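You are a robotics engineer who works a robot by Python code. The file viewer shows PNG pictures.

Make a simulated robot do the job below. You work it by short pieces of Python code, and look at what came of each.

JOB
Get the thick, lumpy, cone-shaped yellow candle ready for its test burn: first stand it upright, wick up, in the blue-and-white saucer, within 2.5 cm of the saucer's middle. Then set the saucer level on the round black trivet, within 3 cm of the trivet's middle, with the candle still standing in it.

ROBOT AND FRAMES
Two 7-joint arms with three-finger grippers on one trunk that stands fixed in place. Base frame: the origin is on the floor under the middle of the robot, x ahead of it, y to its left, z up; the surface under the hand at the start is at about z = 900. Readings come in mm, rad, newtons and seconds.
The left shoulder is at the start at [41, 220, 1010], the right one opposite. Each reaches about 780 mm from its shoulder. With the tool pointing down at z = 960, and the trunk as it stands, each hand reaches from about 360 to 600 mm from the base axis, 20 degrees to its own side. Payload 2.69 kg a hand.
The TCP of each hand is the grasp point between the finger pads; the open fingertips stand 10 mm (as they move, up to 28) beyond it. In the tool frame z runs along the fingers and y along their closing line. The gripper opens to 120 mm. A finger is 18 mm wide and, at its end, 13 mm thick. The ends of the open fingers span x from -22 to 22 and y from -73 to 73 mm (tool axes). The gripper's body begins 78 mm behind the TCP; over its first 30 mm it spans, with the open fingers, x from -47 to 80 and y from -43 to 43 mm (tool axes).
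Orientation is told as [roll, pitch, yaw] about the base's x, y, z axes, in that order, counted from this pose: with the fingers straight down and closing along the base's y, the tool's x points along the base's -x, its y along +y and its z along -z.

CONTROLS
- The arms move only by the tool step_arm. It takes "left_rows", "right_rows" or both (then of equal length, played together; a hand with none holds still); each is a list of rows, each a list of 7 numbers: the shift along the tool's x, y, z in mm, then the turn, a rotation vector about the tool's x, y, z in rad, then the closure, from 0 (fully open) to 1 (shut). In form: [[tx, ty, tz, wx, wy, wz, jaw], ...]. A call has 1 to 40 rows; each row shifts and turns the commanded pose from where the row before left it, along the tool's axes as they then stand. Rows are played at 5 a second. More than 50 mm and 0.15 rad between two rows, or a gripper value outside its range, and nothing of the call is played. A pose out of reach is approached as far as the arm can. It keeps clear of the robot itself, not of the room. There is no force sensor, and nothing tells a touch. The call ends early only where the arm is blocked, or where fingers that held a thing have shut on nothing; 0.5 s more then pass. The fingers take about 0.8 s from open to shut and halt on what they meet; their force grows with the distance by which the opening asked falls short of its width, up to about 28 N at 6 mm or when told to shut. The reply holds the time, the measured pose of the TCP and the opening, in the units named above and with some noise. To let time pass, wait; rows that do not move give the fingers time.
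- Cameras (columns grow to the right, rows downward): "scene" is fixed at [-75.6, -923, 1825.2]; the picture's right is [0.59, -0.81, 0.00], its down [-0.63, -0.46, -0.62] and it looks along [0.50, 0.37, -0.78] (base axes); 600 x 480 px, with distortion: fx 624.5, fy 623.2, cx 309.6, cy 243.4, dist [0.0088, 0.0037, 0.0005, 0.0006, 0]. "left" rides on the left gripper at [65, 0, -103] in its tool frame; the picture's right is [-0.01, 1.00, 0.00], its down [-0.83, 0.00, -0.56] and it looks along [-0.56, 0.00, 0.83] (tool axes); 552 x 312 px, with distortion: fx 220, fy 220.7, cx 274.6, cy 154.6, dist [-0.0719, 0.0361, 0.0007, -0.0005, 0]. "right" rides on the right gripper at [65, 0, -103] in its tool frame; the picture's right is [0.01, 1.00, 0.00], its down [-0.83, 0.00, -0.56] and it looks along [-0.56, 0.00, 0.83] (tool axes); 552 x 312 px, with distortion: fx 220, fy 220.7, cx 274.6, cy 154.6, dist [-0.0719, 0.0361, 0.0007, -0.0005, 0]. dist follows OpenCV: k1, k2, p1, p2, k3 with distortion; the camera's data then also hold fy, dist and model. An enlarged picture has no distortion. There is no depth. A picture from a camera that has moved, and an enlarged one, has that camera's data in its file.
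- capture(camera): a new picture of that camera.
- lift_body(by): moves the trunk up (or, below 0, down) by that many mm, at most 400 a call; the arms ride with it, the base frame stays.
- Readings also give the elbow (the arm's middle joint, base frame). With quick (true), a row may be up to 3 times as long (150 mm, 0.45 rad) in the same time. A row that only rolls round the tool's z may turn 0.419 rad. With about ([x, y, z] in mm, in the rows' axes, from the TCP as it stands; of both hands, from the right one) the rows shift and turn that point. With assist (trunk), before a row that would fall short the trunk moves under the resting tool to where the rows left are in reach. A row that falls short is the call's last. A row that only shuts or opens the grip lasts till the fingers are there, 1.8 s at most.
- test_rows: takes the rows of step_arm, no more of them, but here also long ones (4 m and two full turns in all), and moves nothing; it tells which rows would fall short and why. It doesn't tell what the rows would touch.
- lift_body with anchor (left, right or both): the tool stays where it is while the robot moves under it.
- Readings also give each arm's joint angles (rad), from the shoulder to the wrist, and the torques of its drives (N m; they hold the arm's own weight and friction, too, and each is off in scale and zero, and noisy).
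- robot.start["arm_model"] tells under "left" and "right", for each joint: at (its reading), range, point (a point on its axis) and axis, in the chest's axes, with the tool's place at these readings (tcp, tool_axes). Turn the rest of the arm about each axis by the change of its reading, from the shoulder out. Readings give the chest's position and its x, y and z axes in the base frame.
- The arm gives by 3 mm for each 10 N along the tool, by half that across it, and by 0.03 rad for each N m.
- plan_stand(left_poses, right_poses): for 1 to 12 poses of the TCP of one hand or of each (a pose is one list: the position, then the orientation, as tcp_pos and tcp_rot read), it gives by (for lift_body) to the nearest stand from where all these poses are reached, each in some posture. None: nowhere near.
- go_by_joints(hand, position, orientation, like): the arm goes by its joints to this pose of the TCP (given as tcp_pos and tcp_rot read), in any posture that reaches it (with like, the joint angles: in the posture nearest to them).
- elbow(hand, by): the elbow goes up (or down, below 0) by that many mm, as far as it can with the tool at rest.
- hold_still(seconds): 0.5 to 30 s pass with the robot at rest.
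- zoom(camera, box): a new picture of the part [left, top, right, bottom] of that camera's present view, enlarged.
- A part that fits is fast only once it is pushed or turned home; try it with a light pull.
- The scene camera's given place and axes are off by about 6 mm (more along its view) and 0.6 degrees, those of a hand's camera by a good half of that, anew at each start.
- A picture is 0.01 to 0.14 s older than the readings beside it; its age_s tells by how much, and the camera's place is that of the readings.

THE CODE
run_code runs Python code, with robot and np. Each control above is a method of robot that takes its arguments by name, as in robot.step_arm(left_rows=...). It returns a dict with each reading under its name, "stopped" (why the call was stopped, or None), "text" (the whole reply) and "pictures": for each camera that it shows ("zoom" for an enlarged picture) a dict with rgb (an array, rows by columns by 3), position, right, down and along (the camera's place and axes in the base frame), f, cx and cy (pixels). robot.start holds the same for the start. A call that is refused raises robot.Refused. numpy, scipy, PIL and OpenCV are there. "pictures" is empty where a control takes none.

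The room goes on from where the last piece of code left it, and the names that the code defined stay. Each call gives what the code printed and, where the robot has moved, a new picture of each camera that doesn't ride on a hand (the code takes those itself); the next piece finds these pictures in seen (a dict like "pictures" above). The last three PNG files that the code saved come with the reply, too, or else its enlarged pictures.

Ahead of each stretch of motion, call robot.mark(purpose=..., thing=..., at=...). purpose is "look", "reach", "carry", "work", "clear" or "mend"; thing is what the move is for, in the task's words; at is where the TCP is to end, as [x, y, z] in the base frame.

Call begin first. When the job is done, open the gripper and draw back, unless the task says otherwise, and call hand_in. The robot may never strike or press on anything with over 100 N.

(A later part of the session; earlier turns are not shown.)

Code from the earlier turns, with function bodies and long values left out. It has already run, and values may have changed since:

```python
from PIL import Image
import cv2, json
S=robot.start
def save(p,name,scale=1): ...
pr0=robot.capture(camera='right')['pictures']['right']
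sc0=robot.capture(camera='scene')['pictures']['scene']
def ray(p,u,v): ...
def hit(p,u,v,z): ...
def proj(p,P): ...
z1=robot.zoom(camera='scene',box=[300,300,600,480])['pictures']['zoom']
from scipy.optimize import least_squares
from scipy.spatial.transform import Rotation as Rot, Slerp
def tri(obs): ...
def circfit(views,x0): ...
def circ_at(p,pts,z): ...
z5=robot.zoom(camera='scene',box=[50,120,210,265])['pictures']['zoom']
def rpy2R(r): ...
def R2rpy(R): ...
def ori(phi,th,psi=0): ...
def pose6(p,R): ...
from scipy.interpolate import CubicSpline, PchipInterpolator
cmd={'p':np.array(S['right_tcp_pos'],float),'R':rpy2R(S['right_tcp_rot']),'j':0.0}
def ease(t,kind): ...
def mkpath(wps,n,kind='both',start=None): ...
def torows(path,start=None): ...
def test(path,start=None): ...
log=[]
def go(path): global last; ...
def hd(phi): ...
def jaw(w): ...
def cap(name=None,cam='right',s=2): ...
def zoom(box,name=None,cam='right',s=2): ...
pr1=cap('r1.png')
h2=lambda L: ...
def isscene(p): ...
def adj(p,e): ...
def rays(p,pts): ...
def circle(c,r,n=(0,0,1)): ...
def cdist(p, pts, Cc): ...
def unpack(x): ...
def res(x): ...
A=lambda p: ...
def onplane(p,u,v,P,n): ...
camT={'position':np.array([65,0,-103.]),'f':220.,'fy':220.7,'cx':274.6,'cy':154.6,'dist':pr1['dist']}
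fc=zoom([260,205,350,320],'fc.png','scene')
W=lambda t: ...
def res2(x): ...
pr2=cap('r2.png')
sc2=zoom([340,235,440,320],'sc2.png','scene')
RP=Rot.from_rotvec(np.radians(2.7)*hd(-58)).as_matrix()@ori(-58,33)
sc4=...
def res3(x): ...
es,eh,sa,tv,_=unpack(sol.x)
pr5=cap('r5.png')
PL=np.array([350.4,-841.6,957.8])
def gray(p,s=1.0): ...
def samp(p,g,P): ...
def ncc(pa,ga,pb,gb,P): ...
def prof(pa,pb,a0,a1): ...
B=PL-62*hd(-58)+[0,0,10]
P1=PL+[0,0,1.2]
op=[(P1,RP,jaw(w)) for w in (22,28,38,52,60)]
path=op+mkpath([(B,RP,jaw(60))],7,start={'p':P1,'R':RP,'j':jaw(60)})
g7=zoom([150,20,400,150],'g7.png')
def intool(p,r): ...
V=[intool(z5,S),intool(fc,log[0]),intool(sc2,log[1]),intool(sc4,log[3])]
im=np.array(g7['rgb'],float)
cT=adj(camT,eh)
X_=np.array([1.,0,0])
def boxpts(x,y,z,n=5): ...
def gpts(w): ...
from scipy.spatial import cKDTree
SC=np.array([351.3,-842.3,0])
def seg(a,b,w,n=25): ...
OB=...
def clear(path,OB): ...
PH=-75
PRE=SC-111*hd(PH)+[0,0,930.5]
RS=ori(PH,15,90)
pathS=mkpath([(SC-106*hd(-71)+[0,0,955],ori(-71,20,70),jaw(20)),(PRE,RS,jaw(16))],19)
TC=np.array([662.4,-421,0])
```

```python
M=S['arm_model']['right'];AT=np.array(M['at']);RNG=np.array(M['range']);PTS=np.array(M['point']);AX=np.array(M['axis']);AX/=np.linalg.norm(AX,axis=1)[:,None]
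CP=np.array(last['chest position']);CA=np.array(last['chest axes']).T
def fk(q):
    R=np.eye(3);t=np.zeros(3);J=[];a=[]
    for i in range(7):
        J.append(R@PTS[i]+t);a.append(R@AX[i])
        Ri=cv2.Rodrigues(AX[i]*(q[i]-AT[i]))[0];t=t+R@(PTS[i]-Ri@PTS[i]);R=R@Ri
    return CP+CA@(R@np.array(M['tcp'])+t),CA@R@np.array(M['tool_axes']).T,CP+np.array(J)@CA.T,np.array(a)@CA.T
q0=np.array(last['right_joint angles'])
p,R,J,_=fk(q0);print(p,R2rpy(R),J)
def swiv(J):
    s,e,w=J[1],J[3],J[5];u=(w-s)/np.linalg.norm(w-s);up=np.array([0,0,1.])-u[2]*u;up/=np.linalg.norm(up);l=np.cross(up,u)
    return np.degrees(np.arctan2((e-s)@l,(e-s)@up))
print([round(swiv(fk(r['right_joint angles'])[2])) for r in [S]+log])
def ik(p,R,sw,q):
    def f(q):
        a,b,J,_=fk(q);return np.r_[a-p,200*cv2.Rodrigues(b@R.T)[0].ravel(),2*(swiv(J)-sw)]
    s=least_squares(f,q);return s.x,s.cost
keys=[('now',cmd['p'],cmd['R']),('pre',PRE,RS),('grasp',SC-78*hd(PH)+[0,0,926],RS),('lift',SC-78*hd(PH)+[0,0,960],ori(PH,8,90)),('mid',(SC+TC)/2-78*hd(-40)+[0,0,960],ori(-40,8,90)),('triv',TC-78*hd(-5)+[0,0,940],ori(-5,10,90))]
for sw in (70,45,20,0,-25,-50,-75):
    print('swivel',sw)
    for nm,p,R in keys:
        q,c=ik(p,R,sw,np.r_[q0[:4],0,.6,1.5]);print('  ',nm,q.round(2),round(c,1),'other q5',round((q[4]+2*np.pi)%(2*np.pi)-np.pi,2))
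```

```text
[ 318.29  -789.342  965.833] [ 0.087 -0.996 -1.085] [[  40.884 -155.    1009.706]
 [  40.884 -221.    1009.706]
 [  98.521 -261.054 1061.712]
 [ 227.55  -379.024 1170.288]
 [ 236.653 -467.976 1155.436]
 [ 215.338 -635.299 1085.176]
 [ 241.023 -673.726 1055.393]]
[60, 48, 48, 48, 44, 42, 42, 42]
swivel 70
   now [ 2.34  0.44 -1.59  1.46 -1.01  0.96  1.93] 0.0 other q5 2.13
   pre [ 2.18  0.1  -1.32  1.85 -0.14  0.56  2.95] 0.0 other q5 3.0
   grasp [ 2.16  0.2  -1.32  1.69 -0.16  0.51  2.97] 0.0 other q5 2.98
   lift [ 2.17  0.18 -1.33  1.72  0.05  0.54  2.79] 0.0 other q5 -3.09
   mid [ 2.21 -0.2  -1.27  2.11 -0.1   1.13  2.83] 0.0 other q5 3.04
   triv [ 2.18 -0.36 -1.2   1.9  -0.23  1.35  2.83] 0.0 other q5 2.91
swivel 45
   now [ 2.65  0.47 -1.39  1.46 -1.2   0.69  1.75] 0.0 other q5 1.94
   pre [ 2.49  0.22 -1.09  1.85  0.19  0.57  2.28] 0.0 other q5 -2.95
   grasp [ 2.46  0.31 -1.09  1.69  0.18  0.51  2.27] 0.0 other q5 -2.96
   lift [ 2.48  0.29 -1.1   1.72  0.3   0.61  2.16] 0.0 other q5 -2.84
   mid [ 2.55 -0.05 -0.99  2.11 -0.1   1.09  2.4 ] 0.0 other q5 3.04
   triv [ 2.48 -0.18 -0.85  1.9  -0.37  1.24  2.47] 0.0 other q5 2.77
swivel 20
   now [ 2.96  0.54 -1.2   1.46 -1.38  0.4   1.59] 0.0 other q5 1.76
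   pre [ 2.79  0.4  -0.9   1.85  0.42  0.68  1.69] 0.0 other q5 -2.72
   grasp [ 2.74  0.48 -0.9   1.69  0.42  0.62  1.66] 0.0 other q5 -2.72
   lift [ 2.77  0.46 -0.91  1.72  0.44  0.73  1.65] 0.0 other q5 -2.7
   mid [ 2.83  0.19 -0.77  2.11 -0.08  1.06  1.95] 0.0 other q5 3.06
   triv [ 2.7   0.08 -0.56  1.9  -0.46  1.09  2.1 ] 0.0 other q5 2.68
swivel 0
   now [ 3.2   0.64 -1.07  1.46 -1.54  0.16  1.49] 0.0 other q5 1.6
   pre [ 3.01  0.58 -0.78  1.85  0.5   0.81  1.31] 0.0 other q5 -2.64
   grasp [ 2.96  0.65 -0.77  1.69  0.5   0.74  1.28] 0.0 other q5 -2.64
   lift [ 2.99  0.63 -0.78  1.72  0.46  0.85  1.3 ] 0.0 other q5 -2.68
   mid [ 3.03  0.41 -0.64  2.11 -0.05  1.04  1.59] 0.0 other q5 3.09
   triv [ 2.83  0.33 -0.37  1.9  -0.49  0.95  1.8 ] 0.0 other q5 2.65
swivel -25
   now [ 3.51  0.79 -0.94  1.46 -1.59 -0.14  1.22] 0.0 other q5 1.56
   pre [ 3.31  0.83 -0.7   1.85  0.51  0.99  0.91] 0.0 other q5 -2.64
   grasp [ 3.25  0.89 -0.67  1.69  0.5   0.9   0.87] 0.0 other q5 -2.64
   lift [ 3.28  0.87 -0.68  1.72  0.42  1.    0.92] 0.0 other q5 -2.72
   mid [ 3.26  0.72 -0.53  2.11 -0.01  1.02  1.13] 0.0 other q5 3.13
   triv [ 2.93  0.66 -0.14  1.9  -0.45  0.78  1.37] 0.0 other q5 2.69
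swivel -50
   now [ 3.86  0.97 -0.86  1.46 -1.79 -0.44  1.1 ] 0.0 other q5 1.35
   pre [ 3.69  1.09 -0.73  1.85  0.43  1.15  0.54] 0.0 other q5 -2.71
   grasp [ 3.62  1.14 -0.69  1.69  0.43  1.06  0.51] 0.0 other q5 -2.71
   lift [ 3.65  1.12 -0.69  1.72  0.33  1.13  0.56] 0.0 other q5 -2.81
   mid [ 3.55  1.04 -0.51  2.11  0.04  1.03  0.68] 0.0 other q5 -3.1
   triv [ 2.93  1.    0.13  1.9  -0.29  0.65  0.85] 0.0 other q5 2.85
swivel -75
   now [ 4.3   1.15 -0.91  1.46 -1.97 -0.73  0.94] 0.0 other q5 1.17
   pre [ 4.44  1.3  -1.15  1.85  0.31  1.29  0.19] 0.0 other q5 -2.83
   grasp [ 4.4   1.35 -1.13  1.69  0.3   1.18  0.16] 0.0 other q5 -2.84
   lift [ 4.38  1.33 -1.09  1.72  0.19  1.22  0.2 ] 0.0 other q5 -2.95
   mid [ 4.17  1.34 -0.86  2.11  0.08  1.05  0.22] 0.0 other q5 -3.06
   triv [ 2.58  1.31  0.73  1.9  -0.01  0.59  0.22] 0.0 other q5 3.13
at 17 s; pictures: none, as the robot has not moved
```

```python
RS=ori(PH,15,-90);PRE=SC-112*hd(PH)+[0,0,931]
qe,_=ik(PRE,RS,43,np.r_[q0[:4],0,.6,-1]);qs,_=ik(cmd['p'],cmd['R'],42,q0);print(qs,qe)
def flip_path(n):
    out=[];q=qs.copy()
    Pp=PchipInterpolator([0,.55,.8,1],[cmd['p'],SC-100*hd(-74)+[0,0,962],SC-111*hd(-75)+[0,0,947],PRE])
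    for s in ease(np.arange(1,n+1)/n,'both'):
        w=qs[4:]+s*(qe[4:]-qs[4:])
        def f(x):
            a,b,J,_=fk(np.r_[x,w]);return np.r_[a-Pp(s),2*(swiv(J)-42-s)]
        q=np.r_[least_squares(f,q[:4]).x,w];R=Rot.from_matrix(fk(q)[1]).as_matrix()
        out.append((Pp(s),R,jaw(np.interp(s,[0,.15,.75,1],[60,60,16,16]))))
    out[-1]=(PRE,RS,jaw(16));return out
pathS=flip_path(22)
print([(round(np.degrees(np.arctan2(R[1,2],R[0,2]))),round(-np.degrees(np.arcsin(R[2,2])))) for p,R,j in pathS])
clear(pathS,OB);test(pathS)
for ph in (-20,-10,0):
    car=[(SC+(TC-SC)*s-78*hd(PH+(ph-PH)*s)+[0,0,962],ori(PH+(ph-PH)*s,8,-90),1) for s in np.linspace(0,1,14)]
    test(pathS+[(SC-78*hd(PH)+[0,0,926],RS,1)]+car+[(TC-78*hd(ph)+[0,0,940],ori(ph,10,-90),1),(TC-150*hd(ph)+[0,0,965],ori(ph,12,-90),1)])
```

```text
[ 2.69   0.474 -1.365  1.456  1.92  -0.654 -1.414] [ 2.52   0.229 -1.073  1.851  0.214  0.578 -0.916]
[(-57, 33), (-58, 34), (-59, 35), (-61, 35), (-64, 36), (-68, 37), (-72, 37), (-76, 36), (-80, 34), (-83, 32), (-85, 29), (-86, 26), (-86, 23), (-86, 21), (-84, 19), (-83, 17), (-81, 16), (-79, 16), (-77, 15), (-76, 15), (-75, 15), (-75, 15)]
lighter [55, 55, 55, 54, 53, 52, 50, 48, 44, 41, 38, 35, 32, 29, 27, 25, 19, 16, 13, 11, 11, 11]
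saucer [18, 17, 15, 12, 9, 7, 6, 7, 10, 11, 13, 15, 17, 18, 17, 16, 15, 14, 14, 14, 14, 14]
candle [32, 33, 35, 38, 40, 41, 43, 45, 48, 51, 55, 58, 62, 66, 68, 68, 69, 69, 69, 69, 69, 69]
low [936, 935, 934, 932, 929, 926, 924, 922, 921, 921, 921, 922, 922, 921, 919, 917, 914, 911, 909, 908, 906, 906]
max step 5.6 0.124
every row is in reach
max step 76.2 0.124
right hand would fall short: row 30, 31, 32, 33, 34, 35, 36, 37, 38, 39 (row 30: joint 5 at its end (1 is at the shoulder); short by 27.0 mm and 0.07 rad; another posture of the arm reaches the last pose; with assist the robot looks for a place from which the rows are in reach)
max step 76.2 0.124
right hand would fall short: row 27, 28, 29, 30, 31, 32, 33, 34, 35, 36, 37, 38, 39 (row 27: joint 5 at its end (1 is at the shoulder); short by 15.0 mm and 0.035 rad; another posture of the arm reaches the last pose; with assist the robot looks for a place from which the rows are in reach)
max step 76.2 0.124
right hand would fall short: row 26, 27, 28, 29, 30, 31, 32, 33, 34, 35, 36, 37, 38, 39 (row 26: joint 5 at its end (1 is at the shoulder); short by 7.0 mm and 0.017 rad; another posture of the arm reaches the last pose; with assist the robot looks for a place from which the rows are in reach)
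at 17 s; pictures: scene
```

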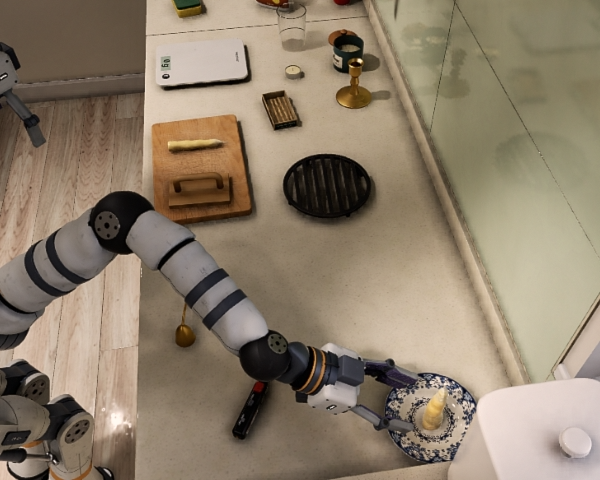

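```python
for u,z,th,sw in ((125,965,18,40),(120,975,20,40),(130,985,20,35)):
    HV=SC-u*hd(PH)+[0,0,z];RH=ori(PH,th,-90)
    qh,_=ik(HV,RH,sw,qe);print(u,z,th,qh)
    jp=[(*fk(q0+s*(qh-q0))[:2],jaw(60)) for s in np.linspace(0,1,13)]
    print(np.array([p for p,R,j in jp]).round().T);clear(jp,OB)
# can rows do it with another assumed elbow?
def flip_path2(n,s1):
    out=[];q=qs.copy();qe2,_=ik(PRE,RS,s1,qe)
    Pp=PchipInterpolator([0,.55,.8,1],[cmd['p'],SC-105*hd(-74)+[0,0,972],SC-112*hd(-75)+[0,0,952],PRE])
    for s in ease(np.arange(1,n+1)/n,'both'):
        w=qs[4:]+s*(qe2[4:]-qs[4:])
        def f(x):
            a,b,J,_=fk(np.r_[x,w]);return np.r_[a-Pp(s),2*(swiv(J)-42-s*(s1-42))]
        q=np.r_[least_squares(f,q[:4]).x,w];R=Rot.from_matrix(fk(q)[1]).as_matrix()
        out.append((Pp(s),R,jaw(np.interp(s,[0,.15,.75,1],[60,60,16,16]))))
    out[-1]=(PRE,RS,jaw(16));return out
ph=-5
car=[(SC+(TC-SC)*s-78*hd(PH+(ph-PH)*s)+[0,0,962],ori(PH+(ph-PH)*s,8,-90),1) for s in np.linspace(0,1,14)]
tail=[(SC-78*hd(PH)+[0,0,926],RS,1)]+car+[(TC-78*hd(ph)+[0,0,940],ori(ph,10,-90),1),(TC-150*hd(ph)+[0,0,965],ori(ph,12,-90),1)]
for s1 in (15,25,32,38,50,56,62,70):
    print(s1,robot.test_rows(right_rows=torows(flip_path2(22,s1)+tail))['text'][:150])
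```

```text
125 965 18 [ 2.652  0.166 -1.122  1.894  0.085  0.465 -0.889]
[[ 318.  300.  281.  263.  248.  237.  231.  231.  238.  251.  269.  293.
   319.]
 [-789. -782. -775. -769. -765. -762. -760. -758. -756. -752. -746. -736.
  -722.]
 [ 966.  946.  932.  925.  923.  926.  932.  941.  950.  958.  964.  966.
   965.]]
lighter [54, 39, 29, 20, 15, 15, 17, 23, 32, 36, 35, 35, 36]
saucer [17, 1, 0, 4, 19, 30, 36, 37, 35, 30, 26, 27, 36]
candle [31, 33, 43, 56, 71, 83, 90, 94, 92, 88, 84, 77, 80]
low [934, 910, 892, 881, 876, 877, 883, 890, 899, 908, 915, 919, 919]
120 975 20 [ 2.676  0.165 -1.153  1.854 -0.039  0.388 -0.794]
[[ 318.  301.  282.  265.  250.  239.  234.  234.  241.  254.  272.  295.
   320.]
 [-789. -781. -774. -769. -765. -762. -761. -760. -758. -755. -750. -740.
  -726.]
 [ 966.  947.  934.  928.  927.  931.  938.  948.  958.  967.  973.  976.
   975.]]
lighter [54, 40, 31, 24, 20, 20, 25, 32, 42, 48, 49, 49, 49]
saucer [17, 2, 1, 1, 16, 26, 32, 34, 32, 28, 26, 28, 35]
candle [31, 34, 44, 56, 69, 81, 88, 91, 90, 86, 81, 72, 76]
low [934, 911, 894, 884, 880, 883, 889, 897, 907, 916, 924, 928, 928]
130 985 20 [ 2.764  0.154 -1.119  1.892  0.073  0.381 -0.976]
[[ 318.  302.  286.  270.  256.  246.  240.  240.  245.  256.  273.  293.
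   318.]
 [-789. -781. -773. -766. -761. -757. -754. -752. -749. -745. -739. -730.
  -717.]
 [ 966.  948.  936.  930.  928.  931.  938.  946.  956.  966.  975.  982.
   985.]]
lighter [54, 41, 31, 24, 20, 20, 23, 31, 41, 47, 49, 52, 55]
saucer [17, 3, 3, 1, 14, 25, 32, 35, 36, 35, 36, 40, 49]
candle [31, 35, 45, 57, 69, 80, 88, 93, 94, 92, 90, 82, 87]
low [934, 912, 896, 886, 882, 883, 889, 896, 906, 916, 926, 933, 938]
15 right hand would fall short: row 27, 28, 29, 30, 31, 32, 33, 34, 35, 36, 37, 38, 39 (row 27: joint 5 at its end (1 is at the shoulder); short by 32.0 
25 right hand would fall short: row 27, 28, 29, 30, 31, 32, 33, 34, 35, 36, 37, 38, 39 (row 27: joint 5 at its end (1 is at the shoulder); short by 32.0 
32 right hand would fall short: row 27, 28, 29, 30, 31, 32, 33, 34, 35, 36, 37, 38, 39 (row 27: joint 5 at its end (1 is at the shoulder); short by 30.0 
38 right hand would fall short: row 27, 28, 29, 30, 31, 32, 33, 34, 35, 36, 37, 38, 39 (row 27: joint 5 at its end (1 is at the shoulder); short by 32.0 
50 right hand would fall short: row 27, 28, 29, 30, 31, 32, 33, 34, 35, 36, 37, 38, 39 (row 27: joint 5 at its end (1 is at the shoulder); short by 32.0 
56 right hand would fall short: row 27, 28, 29, 30, 31, 32, 33, 34, 35, 36, 37, 38, 39 (row 27: joint 5 at its end (1 is at the shoulder); short by 32.0 
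62 right hand would fall short: row 27, 28, 29, 30, 31, 32, 33, 34, 35, 36, 37, 38, 39 (row 27: joint 5 at its end (1 is at the shoulder); short by 30.0 
70 right hand would fall short: row 27, 28, 29, 30, 31, 32, 33, 34, 35, 36, 37, 38, 39 (row 27: joint 5 at its end (1 is at the shoulder); short by 32.0
at 17 s; pictures: scene
```

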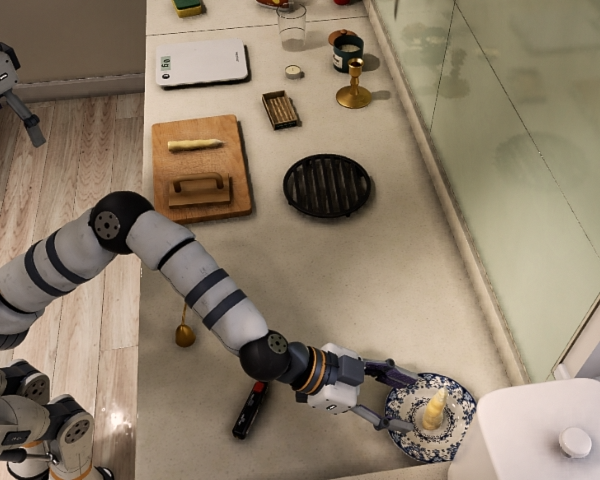

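```python
print('ledge top corner',tri([(A(s1),*h2([(728,580)])[0]),(A(pr5),*h2([(474,303)])[0]),(A(pr2),*h2([(47,296)])[0])]))
for z in (950,960,970): print(z,[round(hit(A(z1),*h2([uv])[0],z)@hd(45),1) for uv in [(5,930),(590,841)]])
for ph0,ph1 in ((-50,0),(-45,5),(-42,10)):
  for sw in (55,40,25):
    out=[]
    for nm,p,R in [('pre',SC-112*hd(ph0)+[0,0,931],ori(ph0,15,90))]+[('c',SC+(TC-SC)*s-78*hd(ph0+(ph1-ph0)*s)+[0,0,955],ori(ph0+(ph1-ph0)*s,8,90)) for s in (0,.5,1)]:
        q,c=ik(p,R,sw,np.r_[q0[:4],2.6,-1,-.5]);out.append(q.round(2))
    print(ph0,ph1,sw);print(np.array(out))
  RS=ori(ph0,15,90);PRE=SC-112*hd(ph0)+[0,0,931]
  pathS=mkpath([(SC-106*hd(ph0-3)+[0,0,957],ori(ph0-3,20,70),jaw(20)),(PRE,RS,jaw(16))],19)
  for th in (10,6,2):
    car=[(SC+(TC-SC)*s-78*hd(ph0+(ph1-ph0)*s)+[0,0,958],ori(ph0+(ph1-ph0)*s,th,90),1) for s in np.linspace(0,1,14)]
    tail=[(SC-78*hd(ph0)+[0,0,926],RS,1)]+car+[(TC-78*hd(ph1)+[0,0,940],ori(ph1,th,90),1),(TC-130*hd(ph1)+[0,0,955],ori(ph1,12,90),1)]
    print(th,robot.test_rows(right_rows=torows(pathS+tail))['text'][:190])
```

```text
Traceback (most recent call last):
  File "code27", line 2, in <module>
    print('ledge top corner',tri([(A(s1),*h2([(728,580)])[0]),(A(pr5),*h2([(474,303)])[0]),(A(pr2),*h2([(47,296)])[0])]))
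                                   ~^^^^
  File "code9", line 54, in <lambda>
    A=lambda p:adj(p,es if isscene(p) else eh)
                           ~~~~~~~^^^
  File "code9", line 3, in isscene
    def isscene(p): return abs(p['position'][2]-1825.2)<0.1
                               ~^^^^^^^^^^^^
TypeError: 'int' object is not subscriptable
at 17 s; pictures: none, as the robot has not moved
```

```python
print('ledge top corner',tri([(A(pr1),*h2([(231,264)])[0]),(A(pr5),*h2([(474,303)])[0]),(A(pr2),*h2([(47,296)])[0])]))
for z in (950,960,970): print(z,[round(hit(A(z1),*h2([uv])[0],z)@hd(45),1) for uv in [(5,930),(590,841)]])
for ph0,ph1 in ((-50,0),(-45,5),(-42,10)):
  for sw in (55,40,25):
    out=[]
    for nm,p,R in [('pre',SC-112*hd(ph0)+[0,0,931],ori(ph0,15,90))]+[('c',SC+(TC-SC)*s-78*hd(ph0+(ph1-ph0)*s)+[0,0,955],ori(ph0+(ph1-ph0)*s,8,90)) for s in (0,.5,1)]:
        q,c=ik(p,R,sw,np.r_[q0[:4],2.6,-1,-.5]);out.append(q.round(2))
    print(ph0,ph1,sw);print(np.array(out))
  RS=ori(ph0,15,90);PRE=SC-112*hd(ph0)+[0,0,931]
  pathS=mkpath([(SC-106*hd(ph0-3)+[0,0,957],ori(ph0-3,20,70),jaw(20)),(PRE,RS,jaw(16))],19)
  for th in (10,6,2):
    car=[(SC+(TC-SC)*s-78*hd(ph0+(ph1-ph0)*s)+[0,0,958],ori(ph0+(ph1-ph0)*s,th,90),1) for s in np.linspace(0,1,14)]
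    tail=[(SC-78*hd(ph0)+[0,0,926],RS,1)]+car+[(TC-78*hd(ph1)+[0,0,940],ori(ph1,th,90),1),(TC-130*hd(ph1)+[0,0,955],ori(ph1,12,90),1)]
    print(th,robot.test_rows(right_rows=torows(pathS+tail))['text'][:190])
```

```text
ledge top corner (array([  398.123, -1005.809,   949.424]), [3.2, 5.6, 2.4])
950 [np.float64(-427.5), np.float64(-426.9)]
960 [np.float64(-430.7), np.float64(-430.1)]
970 [np.float64(-433.9), np.float64(-433.3)]
-50 0 55
[[ 2.43  0.5  -1.35  1.83  2.7  -1.23 -0.47]
 [ 2.4   0.54 -1.32  1.7   2.82 -1.19 -0.49]
 [ 2.39  0.12 -1.19  2.01  2.78 -1.47 -0.55]
 [ 2.37 -0.19 -1.02  1.85  2.76 -1.4  -0.52]]
-50 0 40
[[ 2.65  0.55 -1.29  1.83  2.63 -1.13 -0.68]
 [ 2.61  0.59 -1.25  1.7   2.74 -1.12 -0.69]
 [ 2.59  0.22 -1.07  2.01  2.68 -1.38 -0.77]
 [ 2.53 -0.07 -0.83  1.85  2.65 -1.31 -0.72]]
-50 0 25
[[ 2.88  0.61 -1.25  1.83  2.58 -1.02 -0.89]
 [ 2.83  0.65 -1.2   1.7   2.67 -1.03 -0.9 ]
 [ 2.78  0.33 -0.96  2.01  2.61 -1.27 -0.97]
 [ 2.67  0.08 -0.66  1.85  2.57 -1.2  -0.92]]
10 every row is in reach
6 every row is in reach
2 every row is in reach
-45 5 55
[[ 2.44  0.59 -1.38  1.76  2.62 -1.32 -0.47]
 [ 2.41  0.61 -1.35  1.64  2.75 -1.29 -0.47]
 [ 2.39  0.2  -1.21  1.95  2.7  -1.56 -0.55]
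 [ 2.35 -0.11 -1.04  1.78  2.69 -1.48 -0.51]]
-45 5 40
[[ 2.67  0.63 -1.34  1.76  2.52 -1.21 -0.66]
 [ 2.63  0.66 -1.29  1.64  2.64 -1.2  -0.66]
 [ 2.58  0.29 -1.1   1.95  2.58 -1.45 -0.75]
 [ 2.51  0.   -0.86  1.78  2.55 -1.38 -0.7 ]]
-45 5 25
[[ 2.91  0.68 -1.3   1.76  2.44 -1.08 -0.84]
 [ 2.86  0.71 -1.25  1.64  2.54 -1.1  -0.84]
 [ 2.78  0.39 -1.01  1.95  2.47 -1.32 -0.94]
 [ 2.65  0.14 -0.7   1.78  2.44 -1.25 -0.87]]
10 every row is in reach
6 every row is in reach
2 every row is in reach
-42 10 55
[[ 2.44  0.64 -1.4   1.71  2.58 -1.37 -0.47]
 [ 2.41  0.66 -1.36  1.59  2.71 -1.34 -0.46]
 [ 2.38  0.27 -1.23  1.88  2.64 -1.62 -0.55]
 [ 2.33 -0.03 -1.06  1.68  2.62 -1.56 -0.5 ]]
-42 10 40
[[ 2.68  0.68 -1.36  1.71  2.46 -1.25 -0.64]
 [ 2.64  0.7  -1.31  1.59  2.58 -1.24 -0.64]
 [ 2.58  0.35 -1.13  1.88  2.5  -1.5  -0.74]
 [ 2.49  0.07 -0.89  1.68  2.46 -1.44 -0.67]]
-42 10 25
[[ 2.92  0.72 -1.34  1.71  2.36 -1.12 -0.81]
 [ 2.87  0.75 -1.28  1.59  2.46 -1.13 -0.81]
 [ 2.78  0.44 -1.04  1.88  2.38 -1.36 -0.9 ]
 [ 2.62  0.2  -0.72  1.68  2.33 -1.3  -0.82]]
10 every row is in reach
6 every row is in reach
2 every row is in reach
at 17 s; pictures: scene
```

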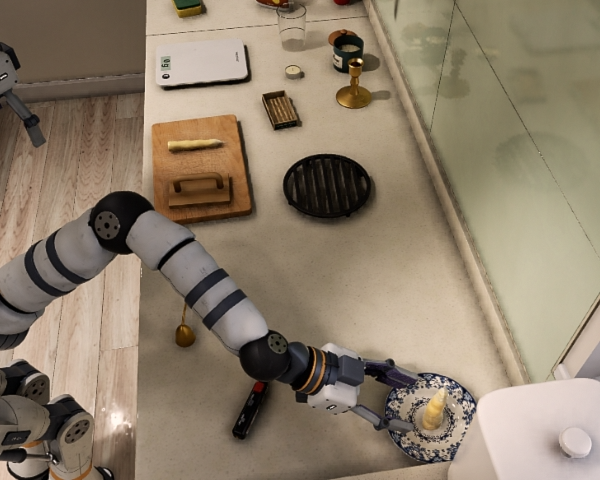

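```python
PH=-45
OB['ledge']=np.array([-427*hd(45)+n*hd(-45)+[0,0,z] for n in range(400,1000,5) for z in range(900,956,5)])
RS=ori(PH,15,90);PRE=SC-110*hd(PH)+[0,0,932]
pathS=mkpath([(SC-92*hd(-51)+[0,0,966],ori(-51,25,40),jaw(36)),(SC-108*hd(-47)+[0,0,953],ori(-47,19,72),jaw(18)),(PRE,RS,jaw(16))],20)
clear(pathS,OB);t=test(pathS)
```

```text
lighter [55, 53, 51, 48, 45, 39, 34, 30, 28, 27, 26, 26, 25, 26, 25, 24, 19, 15, 12, 11]
saucer [19, 20, 21, 22, 21, 19, 17, 15, 15, 15, 16, 16, 17, 17, 15, 14, 13, 12, 12, 12]
candle [31, 31, 31, 31, 32, 34, 37, 41, 45, 50, 55, 60, 64, 66, 67, 67, 67, 67, 67, 67]
ledge [48, 48, 49, 50, 51, 53, 54, 56, 58, 55, 51, 49, 49, 42, 37, 34, 33, 33, 33, 33]
low [936, 937, 938, 940, 939, 937, 936, 935, 934, 932, 930, 928, 926, 924, 921, 916, 913, 910, 908, 907]
max step 5.2 0.116
every row is in reach
at 17 s; pictures: scene
```

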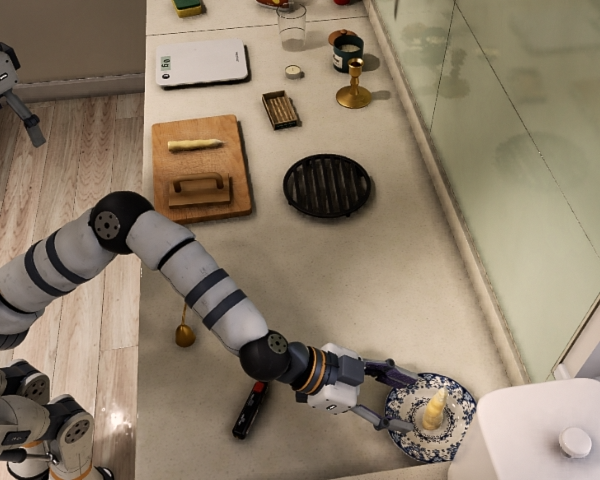

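```python
PRE=SC-109*hd(PH)+[0,0,933.5]
pathS=mkpath([(SC-92*hd(-51)+[0,0,966],ori(-51,25,40),jaw(36)),(SC-108*hd(-47)+[0,0,953],ori(-47,19,72),jaw(16)),(PRE,RS,jaw(16))],18)
robot.mark(purpose='reach',thing='blue-and-white saucer',at=list(SC-79*hd(PH)+[0,0,926.5]))
go(pathS)
pr8=cap('r8.png');g8=zoom([190,70,370,215],'g8.png');sc8=zoom([240,350,480,480],'sc8.png','scene')
```

```text
stopped None t 21.4 tcp [275.0, -766.2, 933.0] err [ 0.775 -0.975 -0.5  ] rot err deg [ 0.121  0.04  -0.046] w 15.3
q [2.735, 0.642, -1.326, 1.747, 2.489, -1.164, -0.696] elbow [199.8, -419.8, 1156.2] tau [5.96, -10.62, -3.57, -4.03, 0.99, -0.78, 0.01] chest [22.5, -0.8, 1016.6]
at 21 s; pictures: scene, r8.png, g8.png, sc8.png
```

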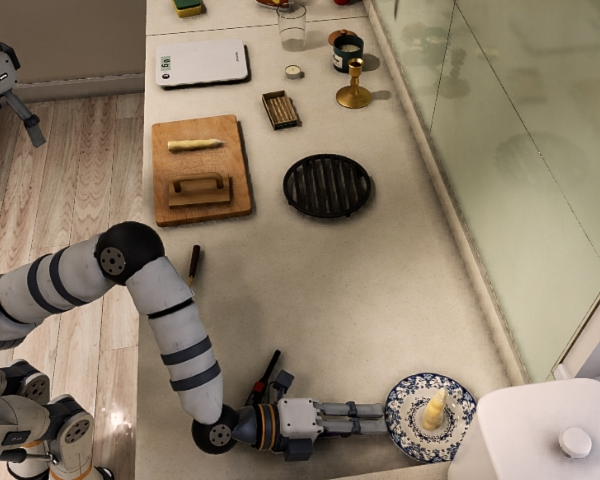

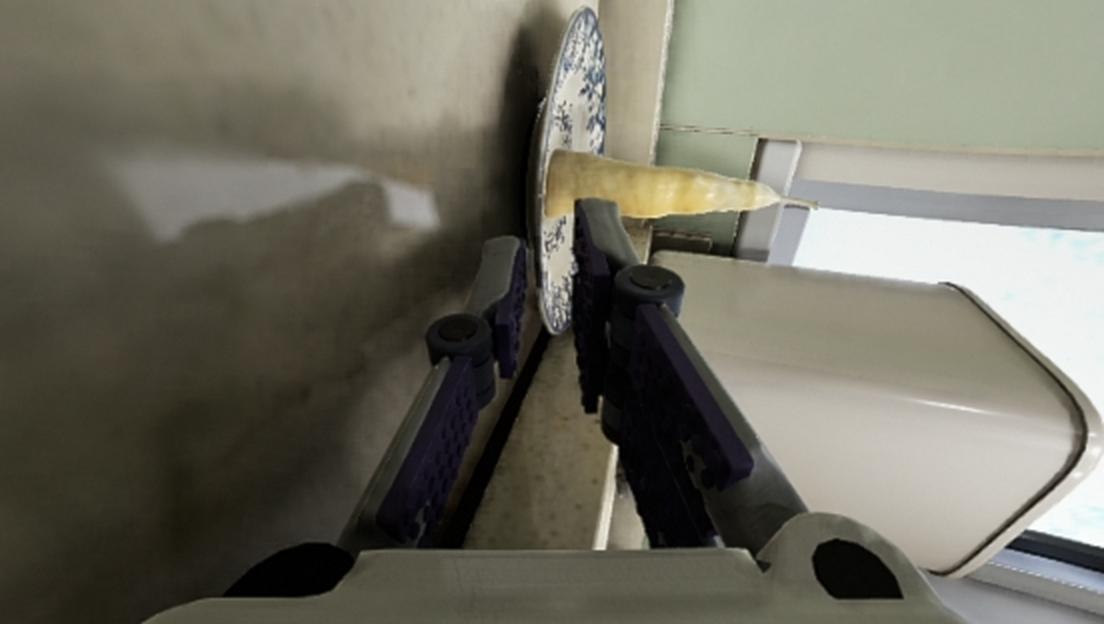

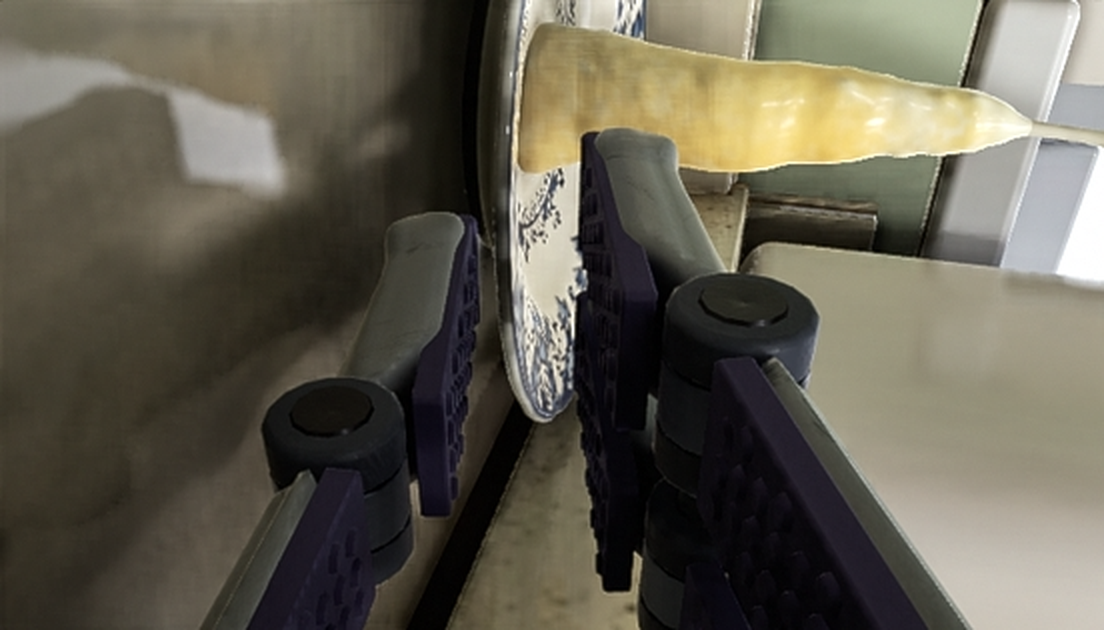

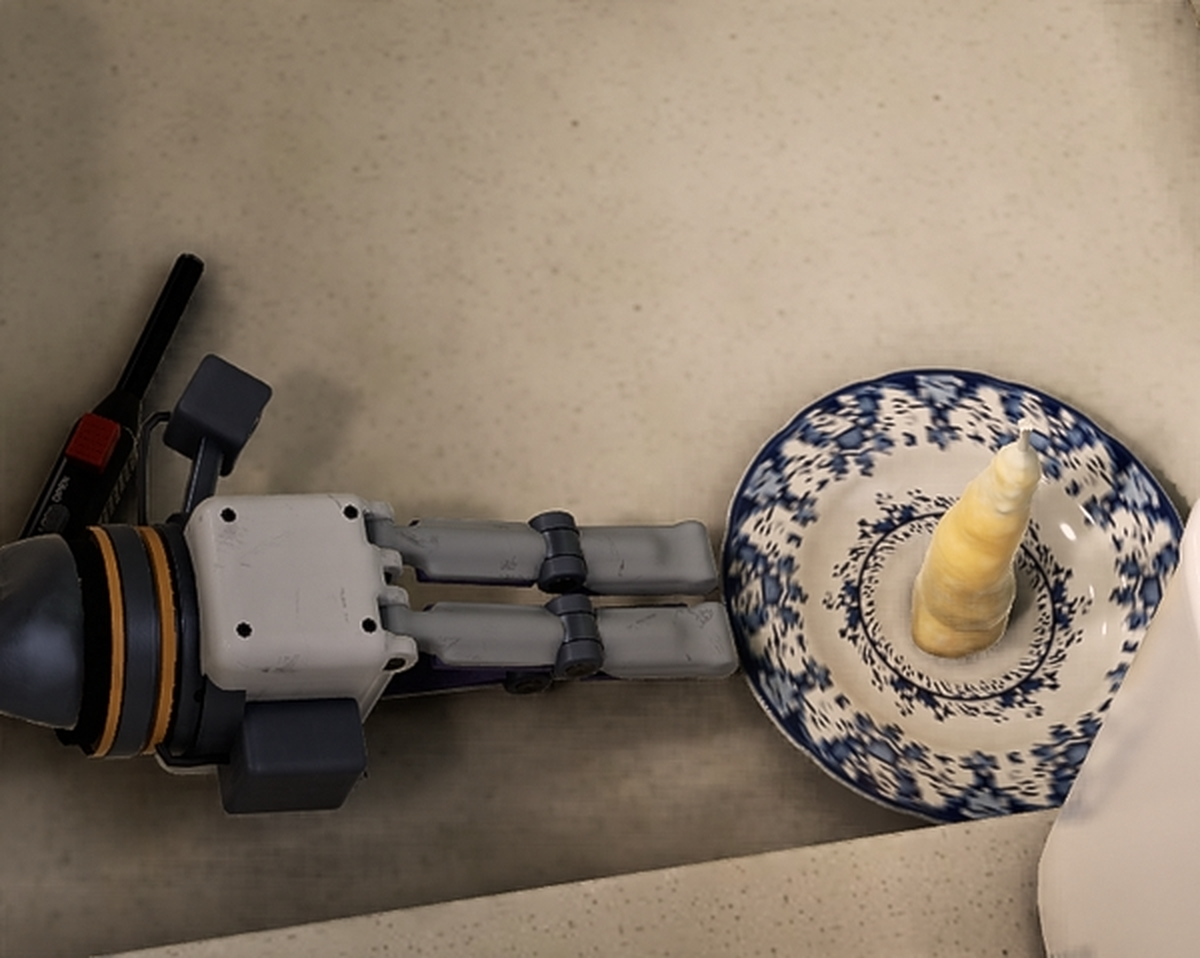

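```python
def overlay(p,curves,name,s=2,gamma=1,rot=False):
    im=(255*(np.array(p['rgb'],float)/255)**gamma).astype(np.uint8);im=cv2.resize(im,None,fx=s,fy=s,interpolation=cv2.INTER_CUBIC)
    for Cc,col in curves:
        for u,v in proj(A(p),Cc)*s+(s-1)/2:
            if abs(u)<5000 and abs(v)<5000: cv2.circle(im,(int(round(u)),int(round(v))),1,col,-1)
    Image.fromarray(np.rot90(im) if rot else im).save(name)
h8=zoom([230,0,330,175]);k8=zoom([230,95,300,175]);l8=zoom([240,0,320,90])
pm=np.array(last['right_tcp_pos']);Rm=rpy2R(last['right_tcp_rot'])
fing=np.array([pm+Rm@[x,y,z] for x in (9,) for y in (-7.65,-20.65) for z in np.arange(-20,27.1,1)])
cv=[(circle(SC+[0,0,919.7],73.5)[::3],(255,0,0)),(circle(SC+[0,0,916.8],74)[::3],(255,255,0)),(circle(SC+[0,0,899.5],35)[::4],(0,255,0)),(fing,(0,255,255))]
overlay(h8,[],'h8.png',2,1);overlay(k8,cv,'k8.png',2,.55);overlay(l8,cv,'l8.png',2,.55)
```

```text
at 21 s; pictures: h8.png, k8.png, l8.png
```

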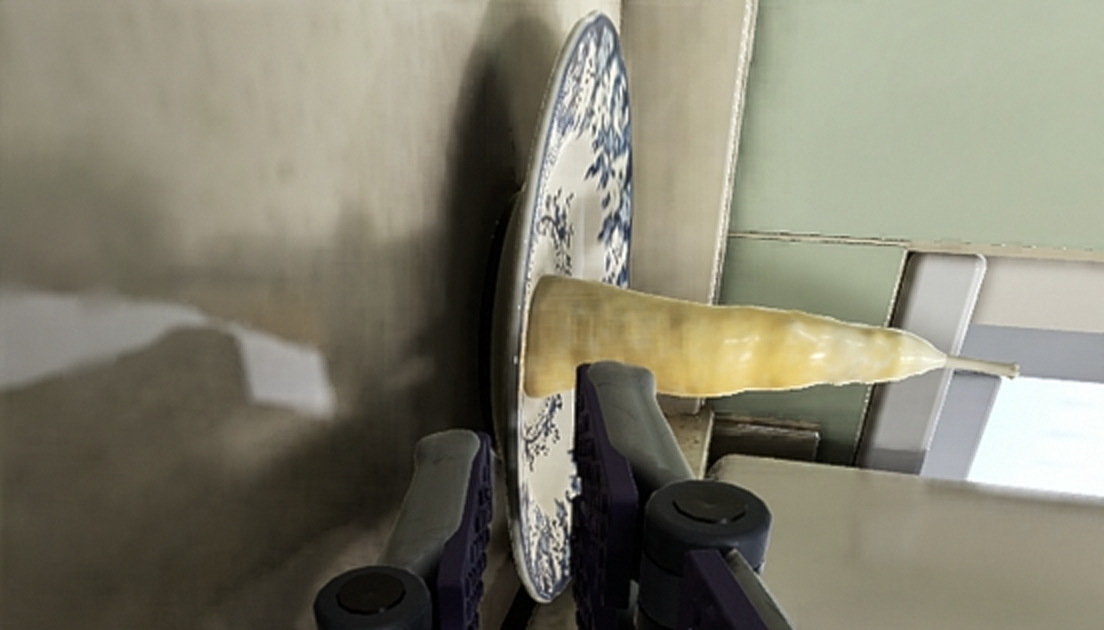

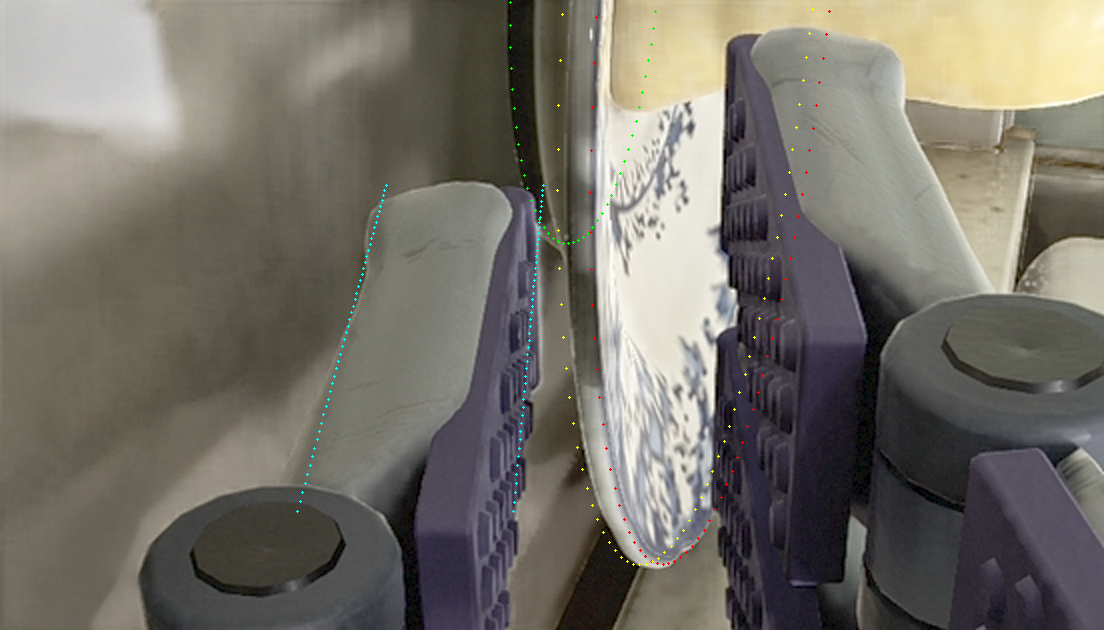

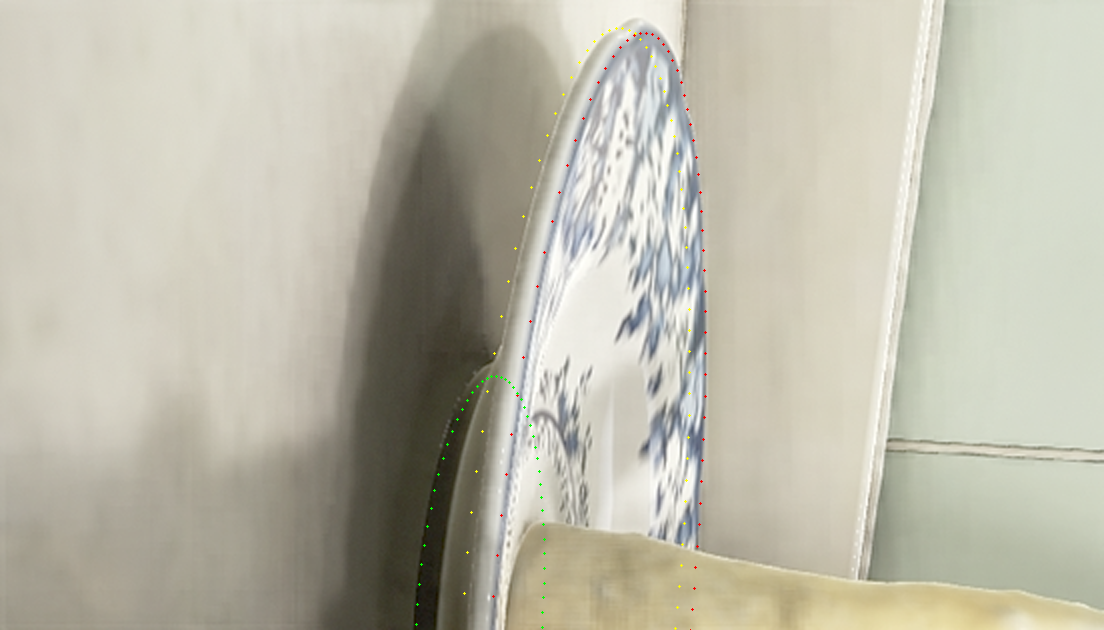

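```python
GS=SC-80.3*hd(PH)+[0,0,927.7]
go(mkpath([(SC-99*hd(PH)+[0,0,929.3],RS,jaw(16)),(GS,RS,jaw(16))],8))
k9=zoom([230,95,300,175]);h9=zoom([230,0,330,175]);sc9=zoom([370,345,500,475],'sc9.png','scene')
overlay(h9,cv[:3],'h9.png',2,.7);overlay(k9,cv[:3],'k9.png',2,.55)
```

```text
stopped None t 23.2 tcp [295.4, -784.9, 926.8] err [ 0.881  0.619 -0.9  ] rot err deg [-0.     0.162  0.011] w 15.3
q [2.697, 0.681, -1.269, 1.621, 2.499, -1.08, -0.672] elbow [202.6, -425.7, 1148.8] tau [5.67, -10.72, -3.37, -4.24, 0.98, -0.81, -0.01] chest [22.5, -0.9, 1016.6]
at 23 s; pictures: scene, sc9.png, h9.png, k9.png
```

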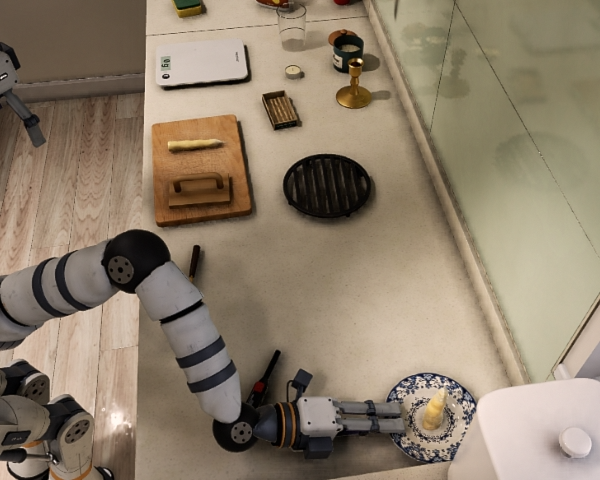

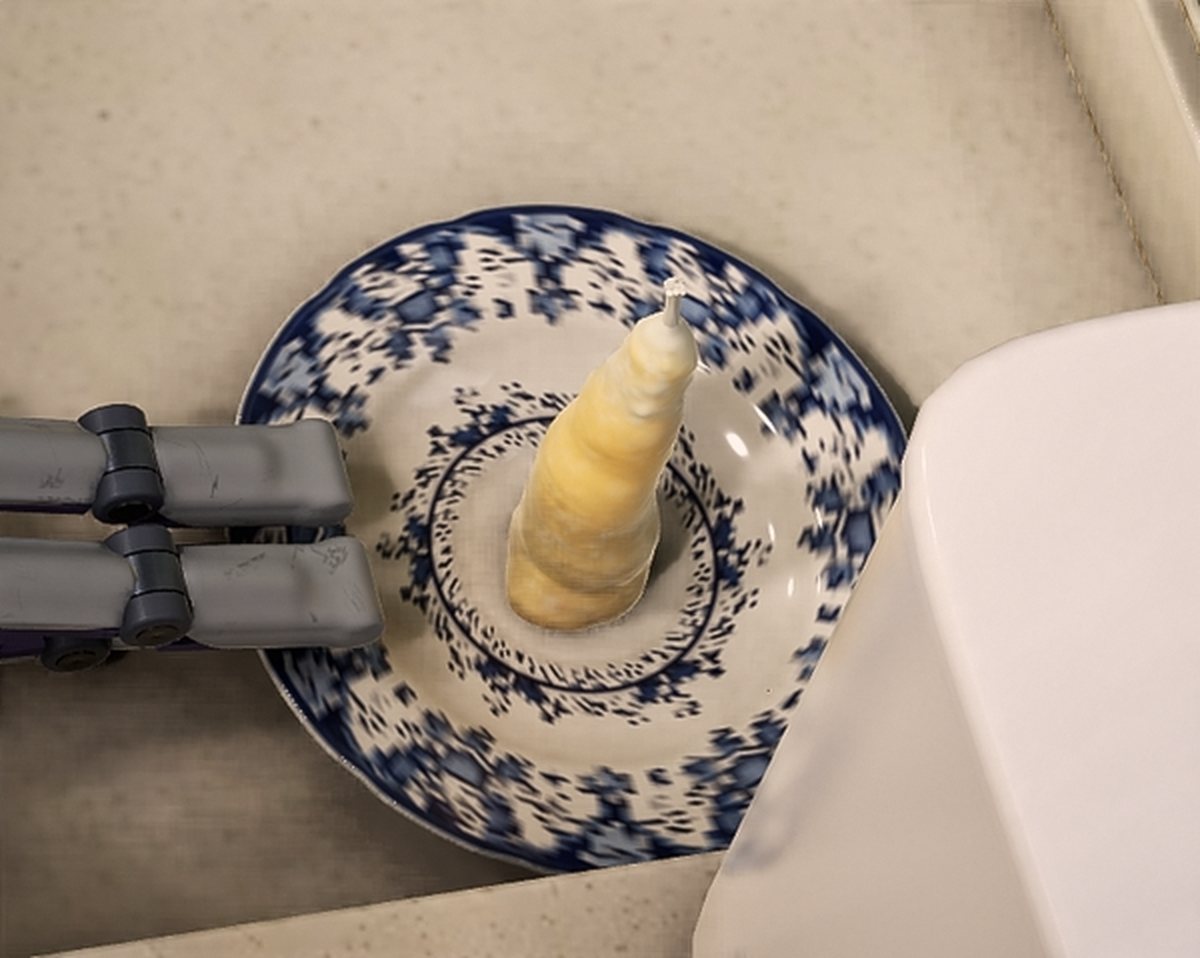

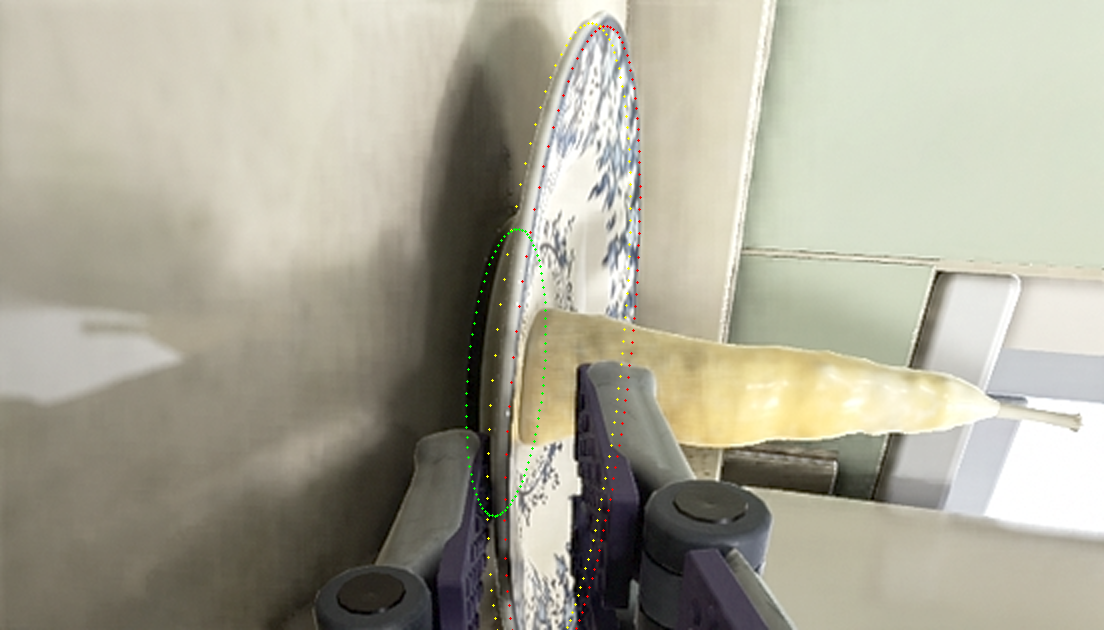

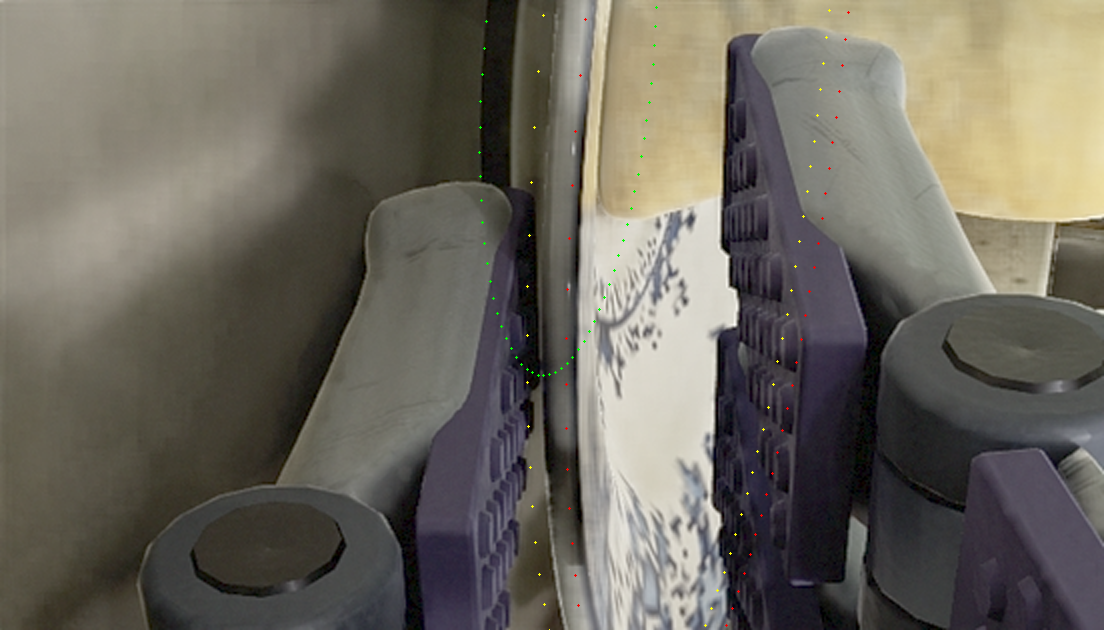

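```python
GS=SC-78.8*hd(PH)+[0,0,927.4]
go([(GS,RS,jaw(11.5)),(GS,RS,jaw(7)),(GS,RS,1.0),(GS,RS,1.0)])
k10=zoom([230,95,300,175]);h10=zoom([230,0,330,175]);sc10=zoom([370,345,500,475],'sc10.png','scene');pr10=cap()
overlay(h10,cv[:3],'h10.png',2,.7);overlay(k10,[],'k10.png',2,.55)
```

```text
stopped None t 24.4 tcp [295.4, -785.5, 926.1] err [-0.18  1.08 -1.3 ] rot err deg [-0.     0.162  0.011] w 4.1
q [2.695, 0.684, -1.264, 1.611, 2.499, -1.073, -0.67] elbow [202.6, -425.7, 1148.8] tau [6.11, -10.4, -3.51, -4.83, 0.93, -0.9, 0.04] chest [22.5, -0.8, 1016.6]
at 24 s; pictures: scene, sc10.png, h10.png, k10.png
```

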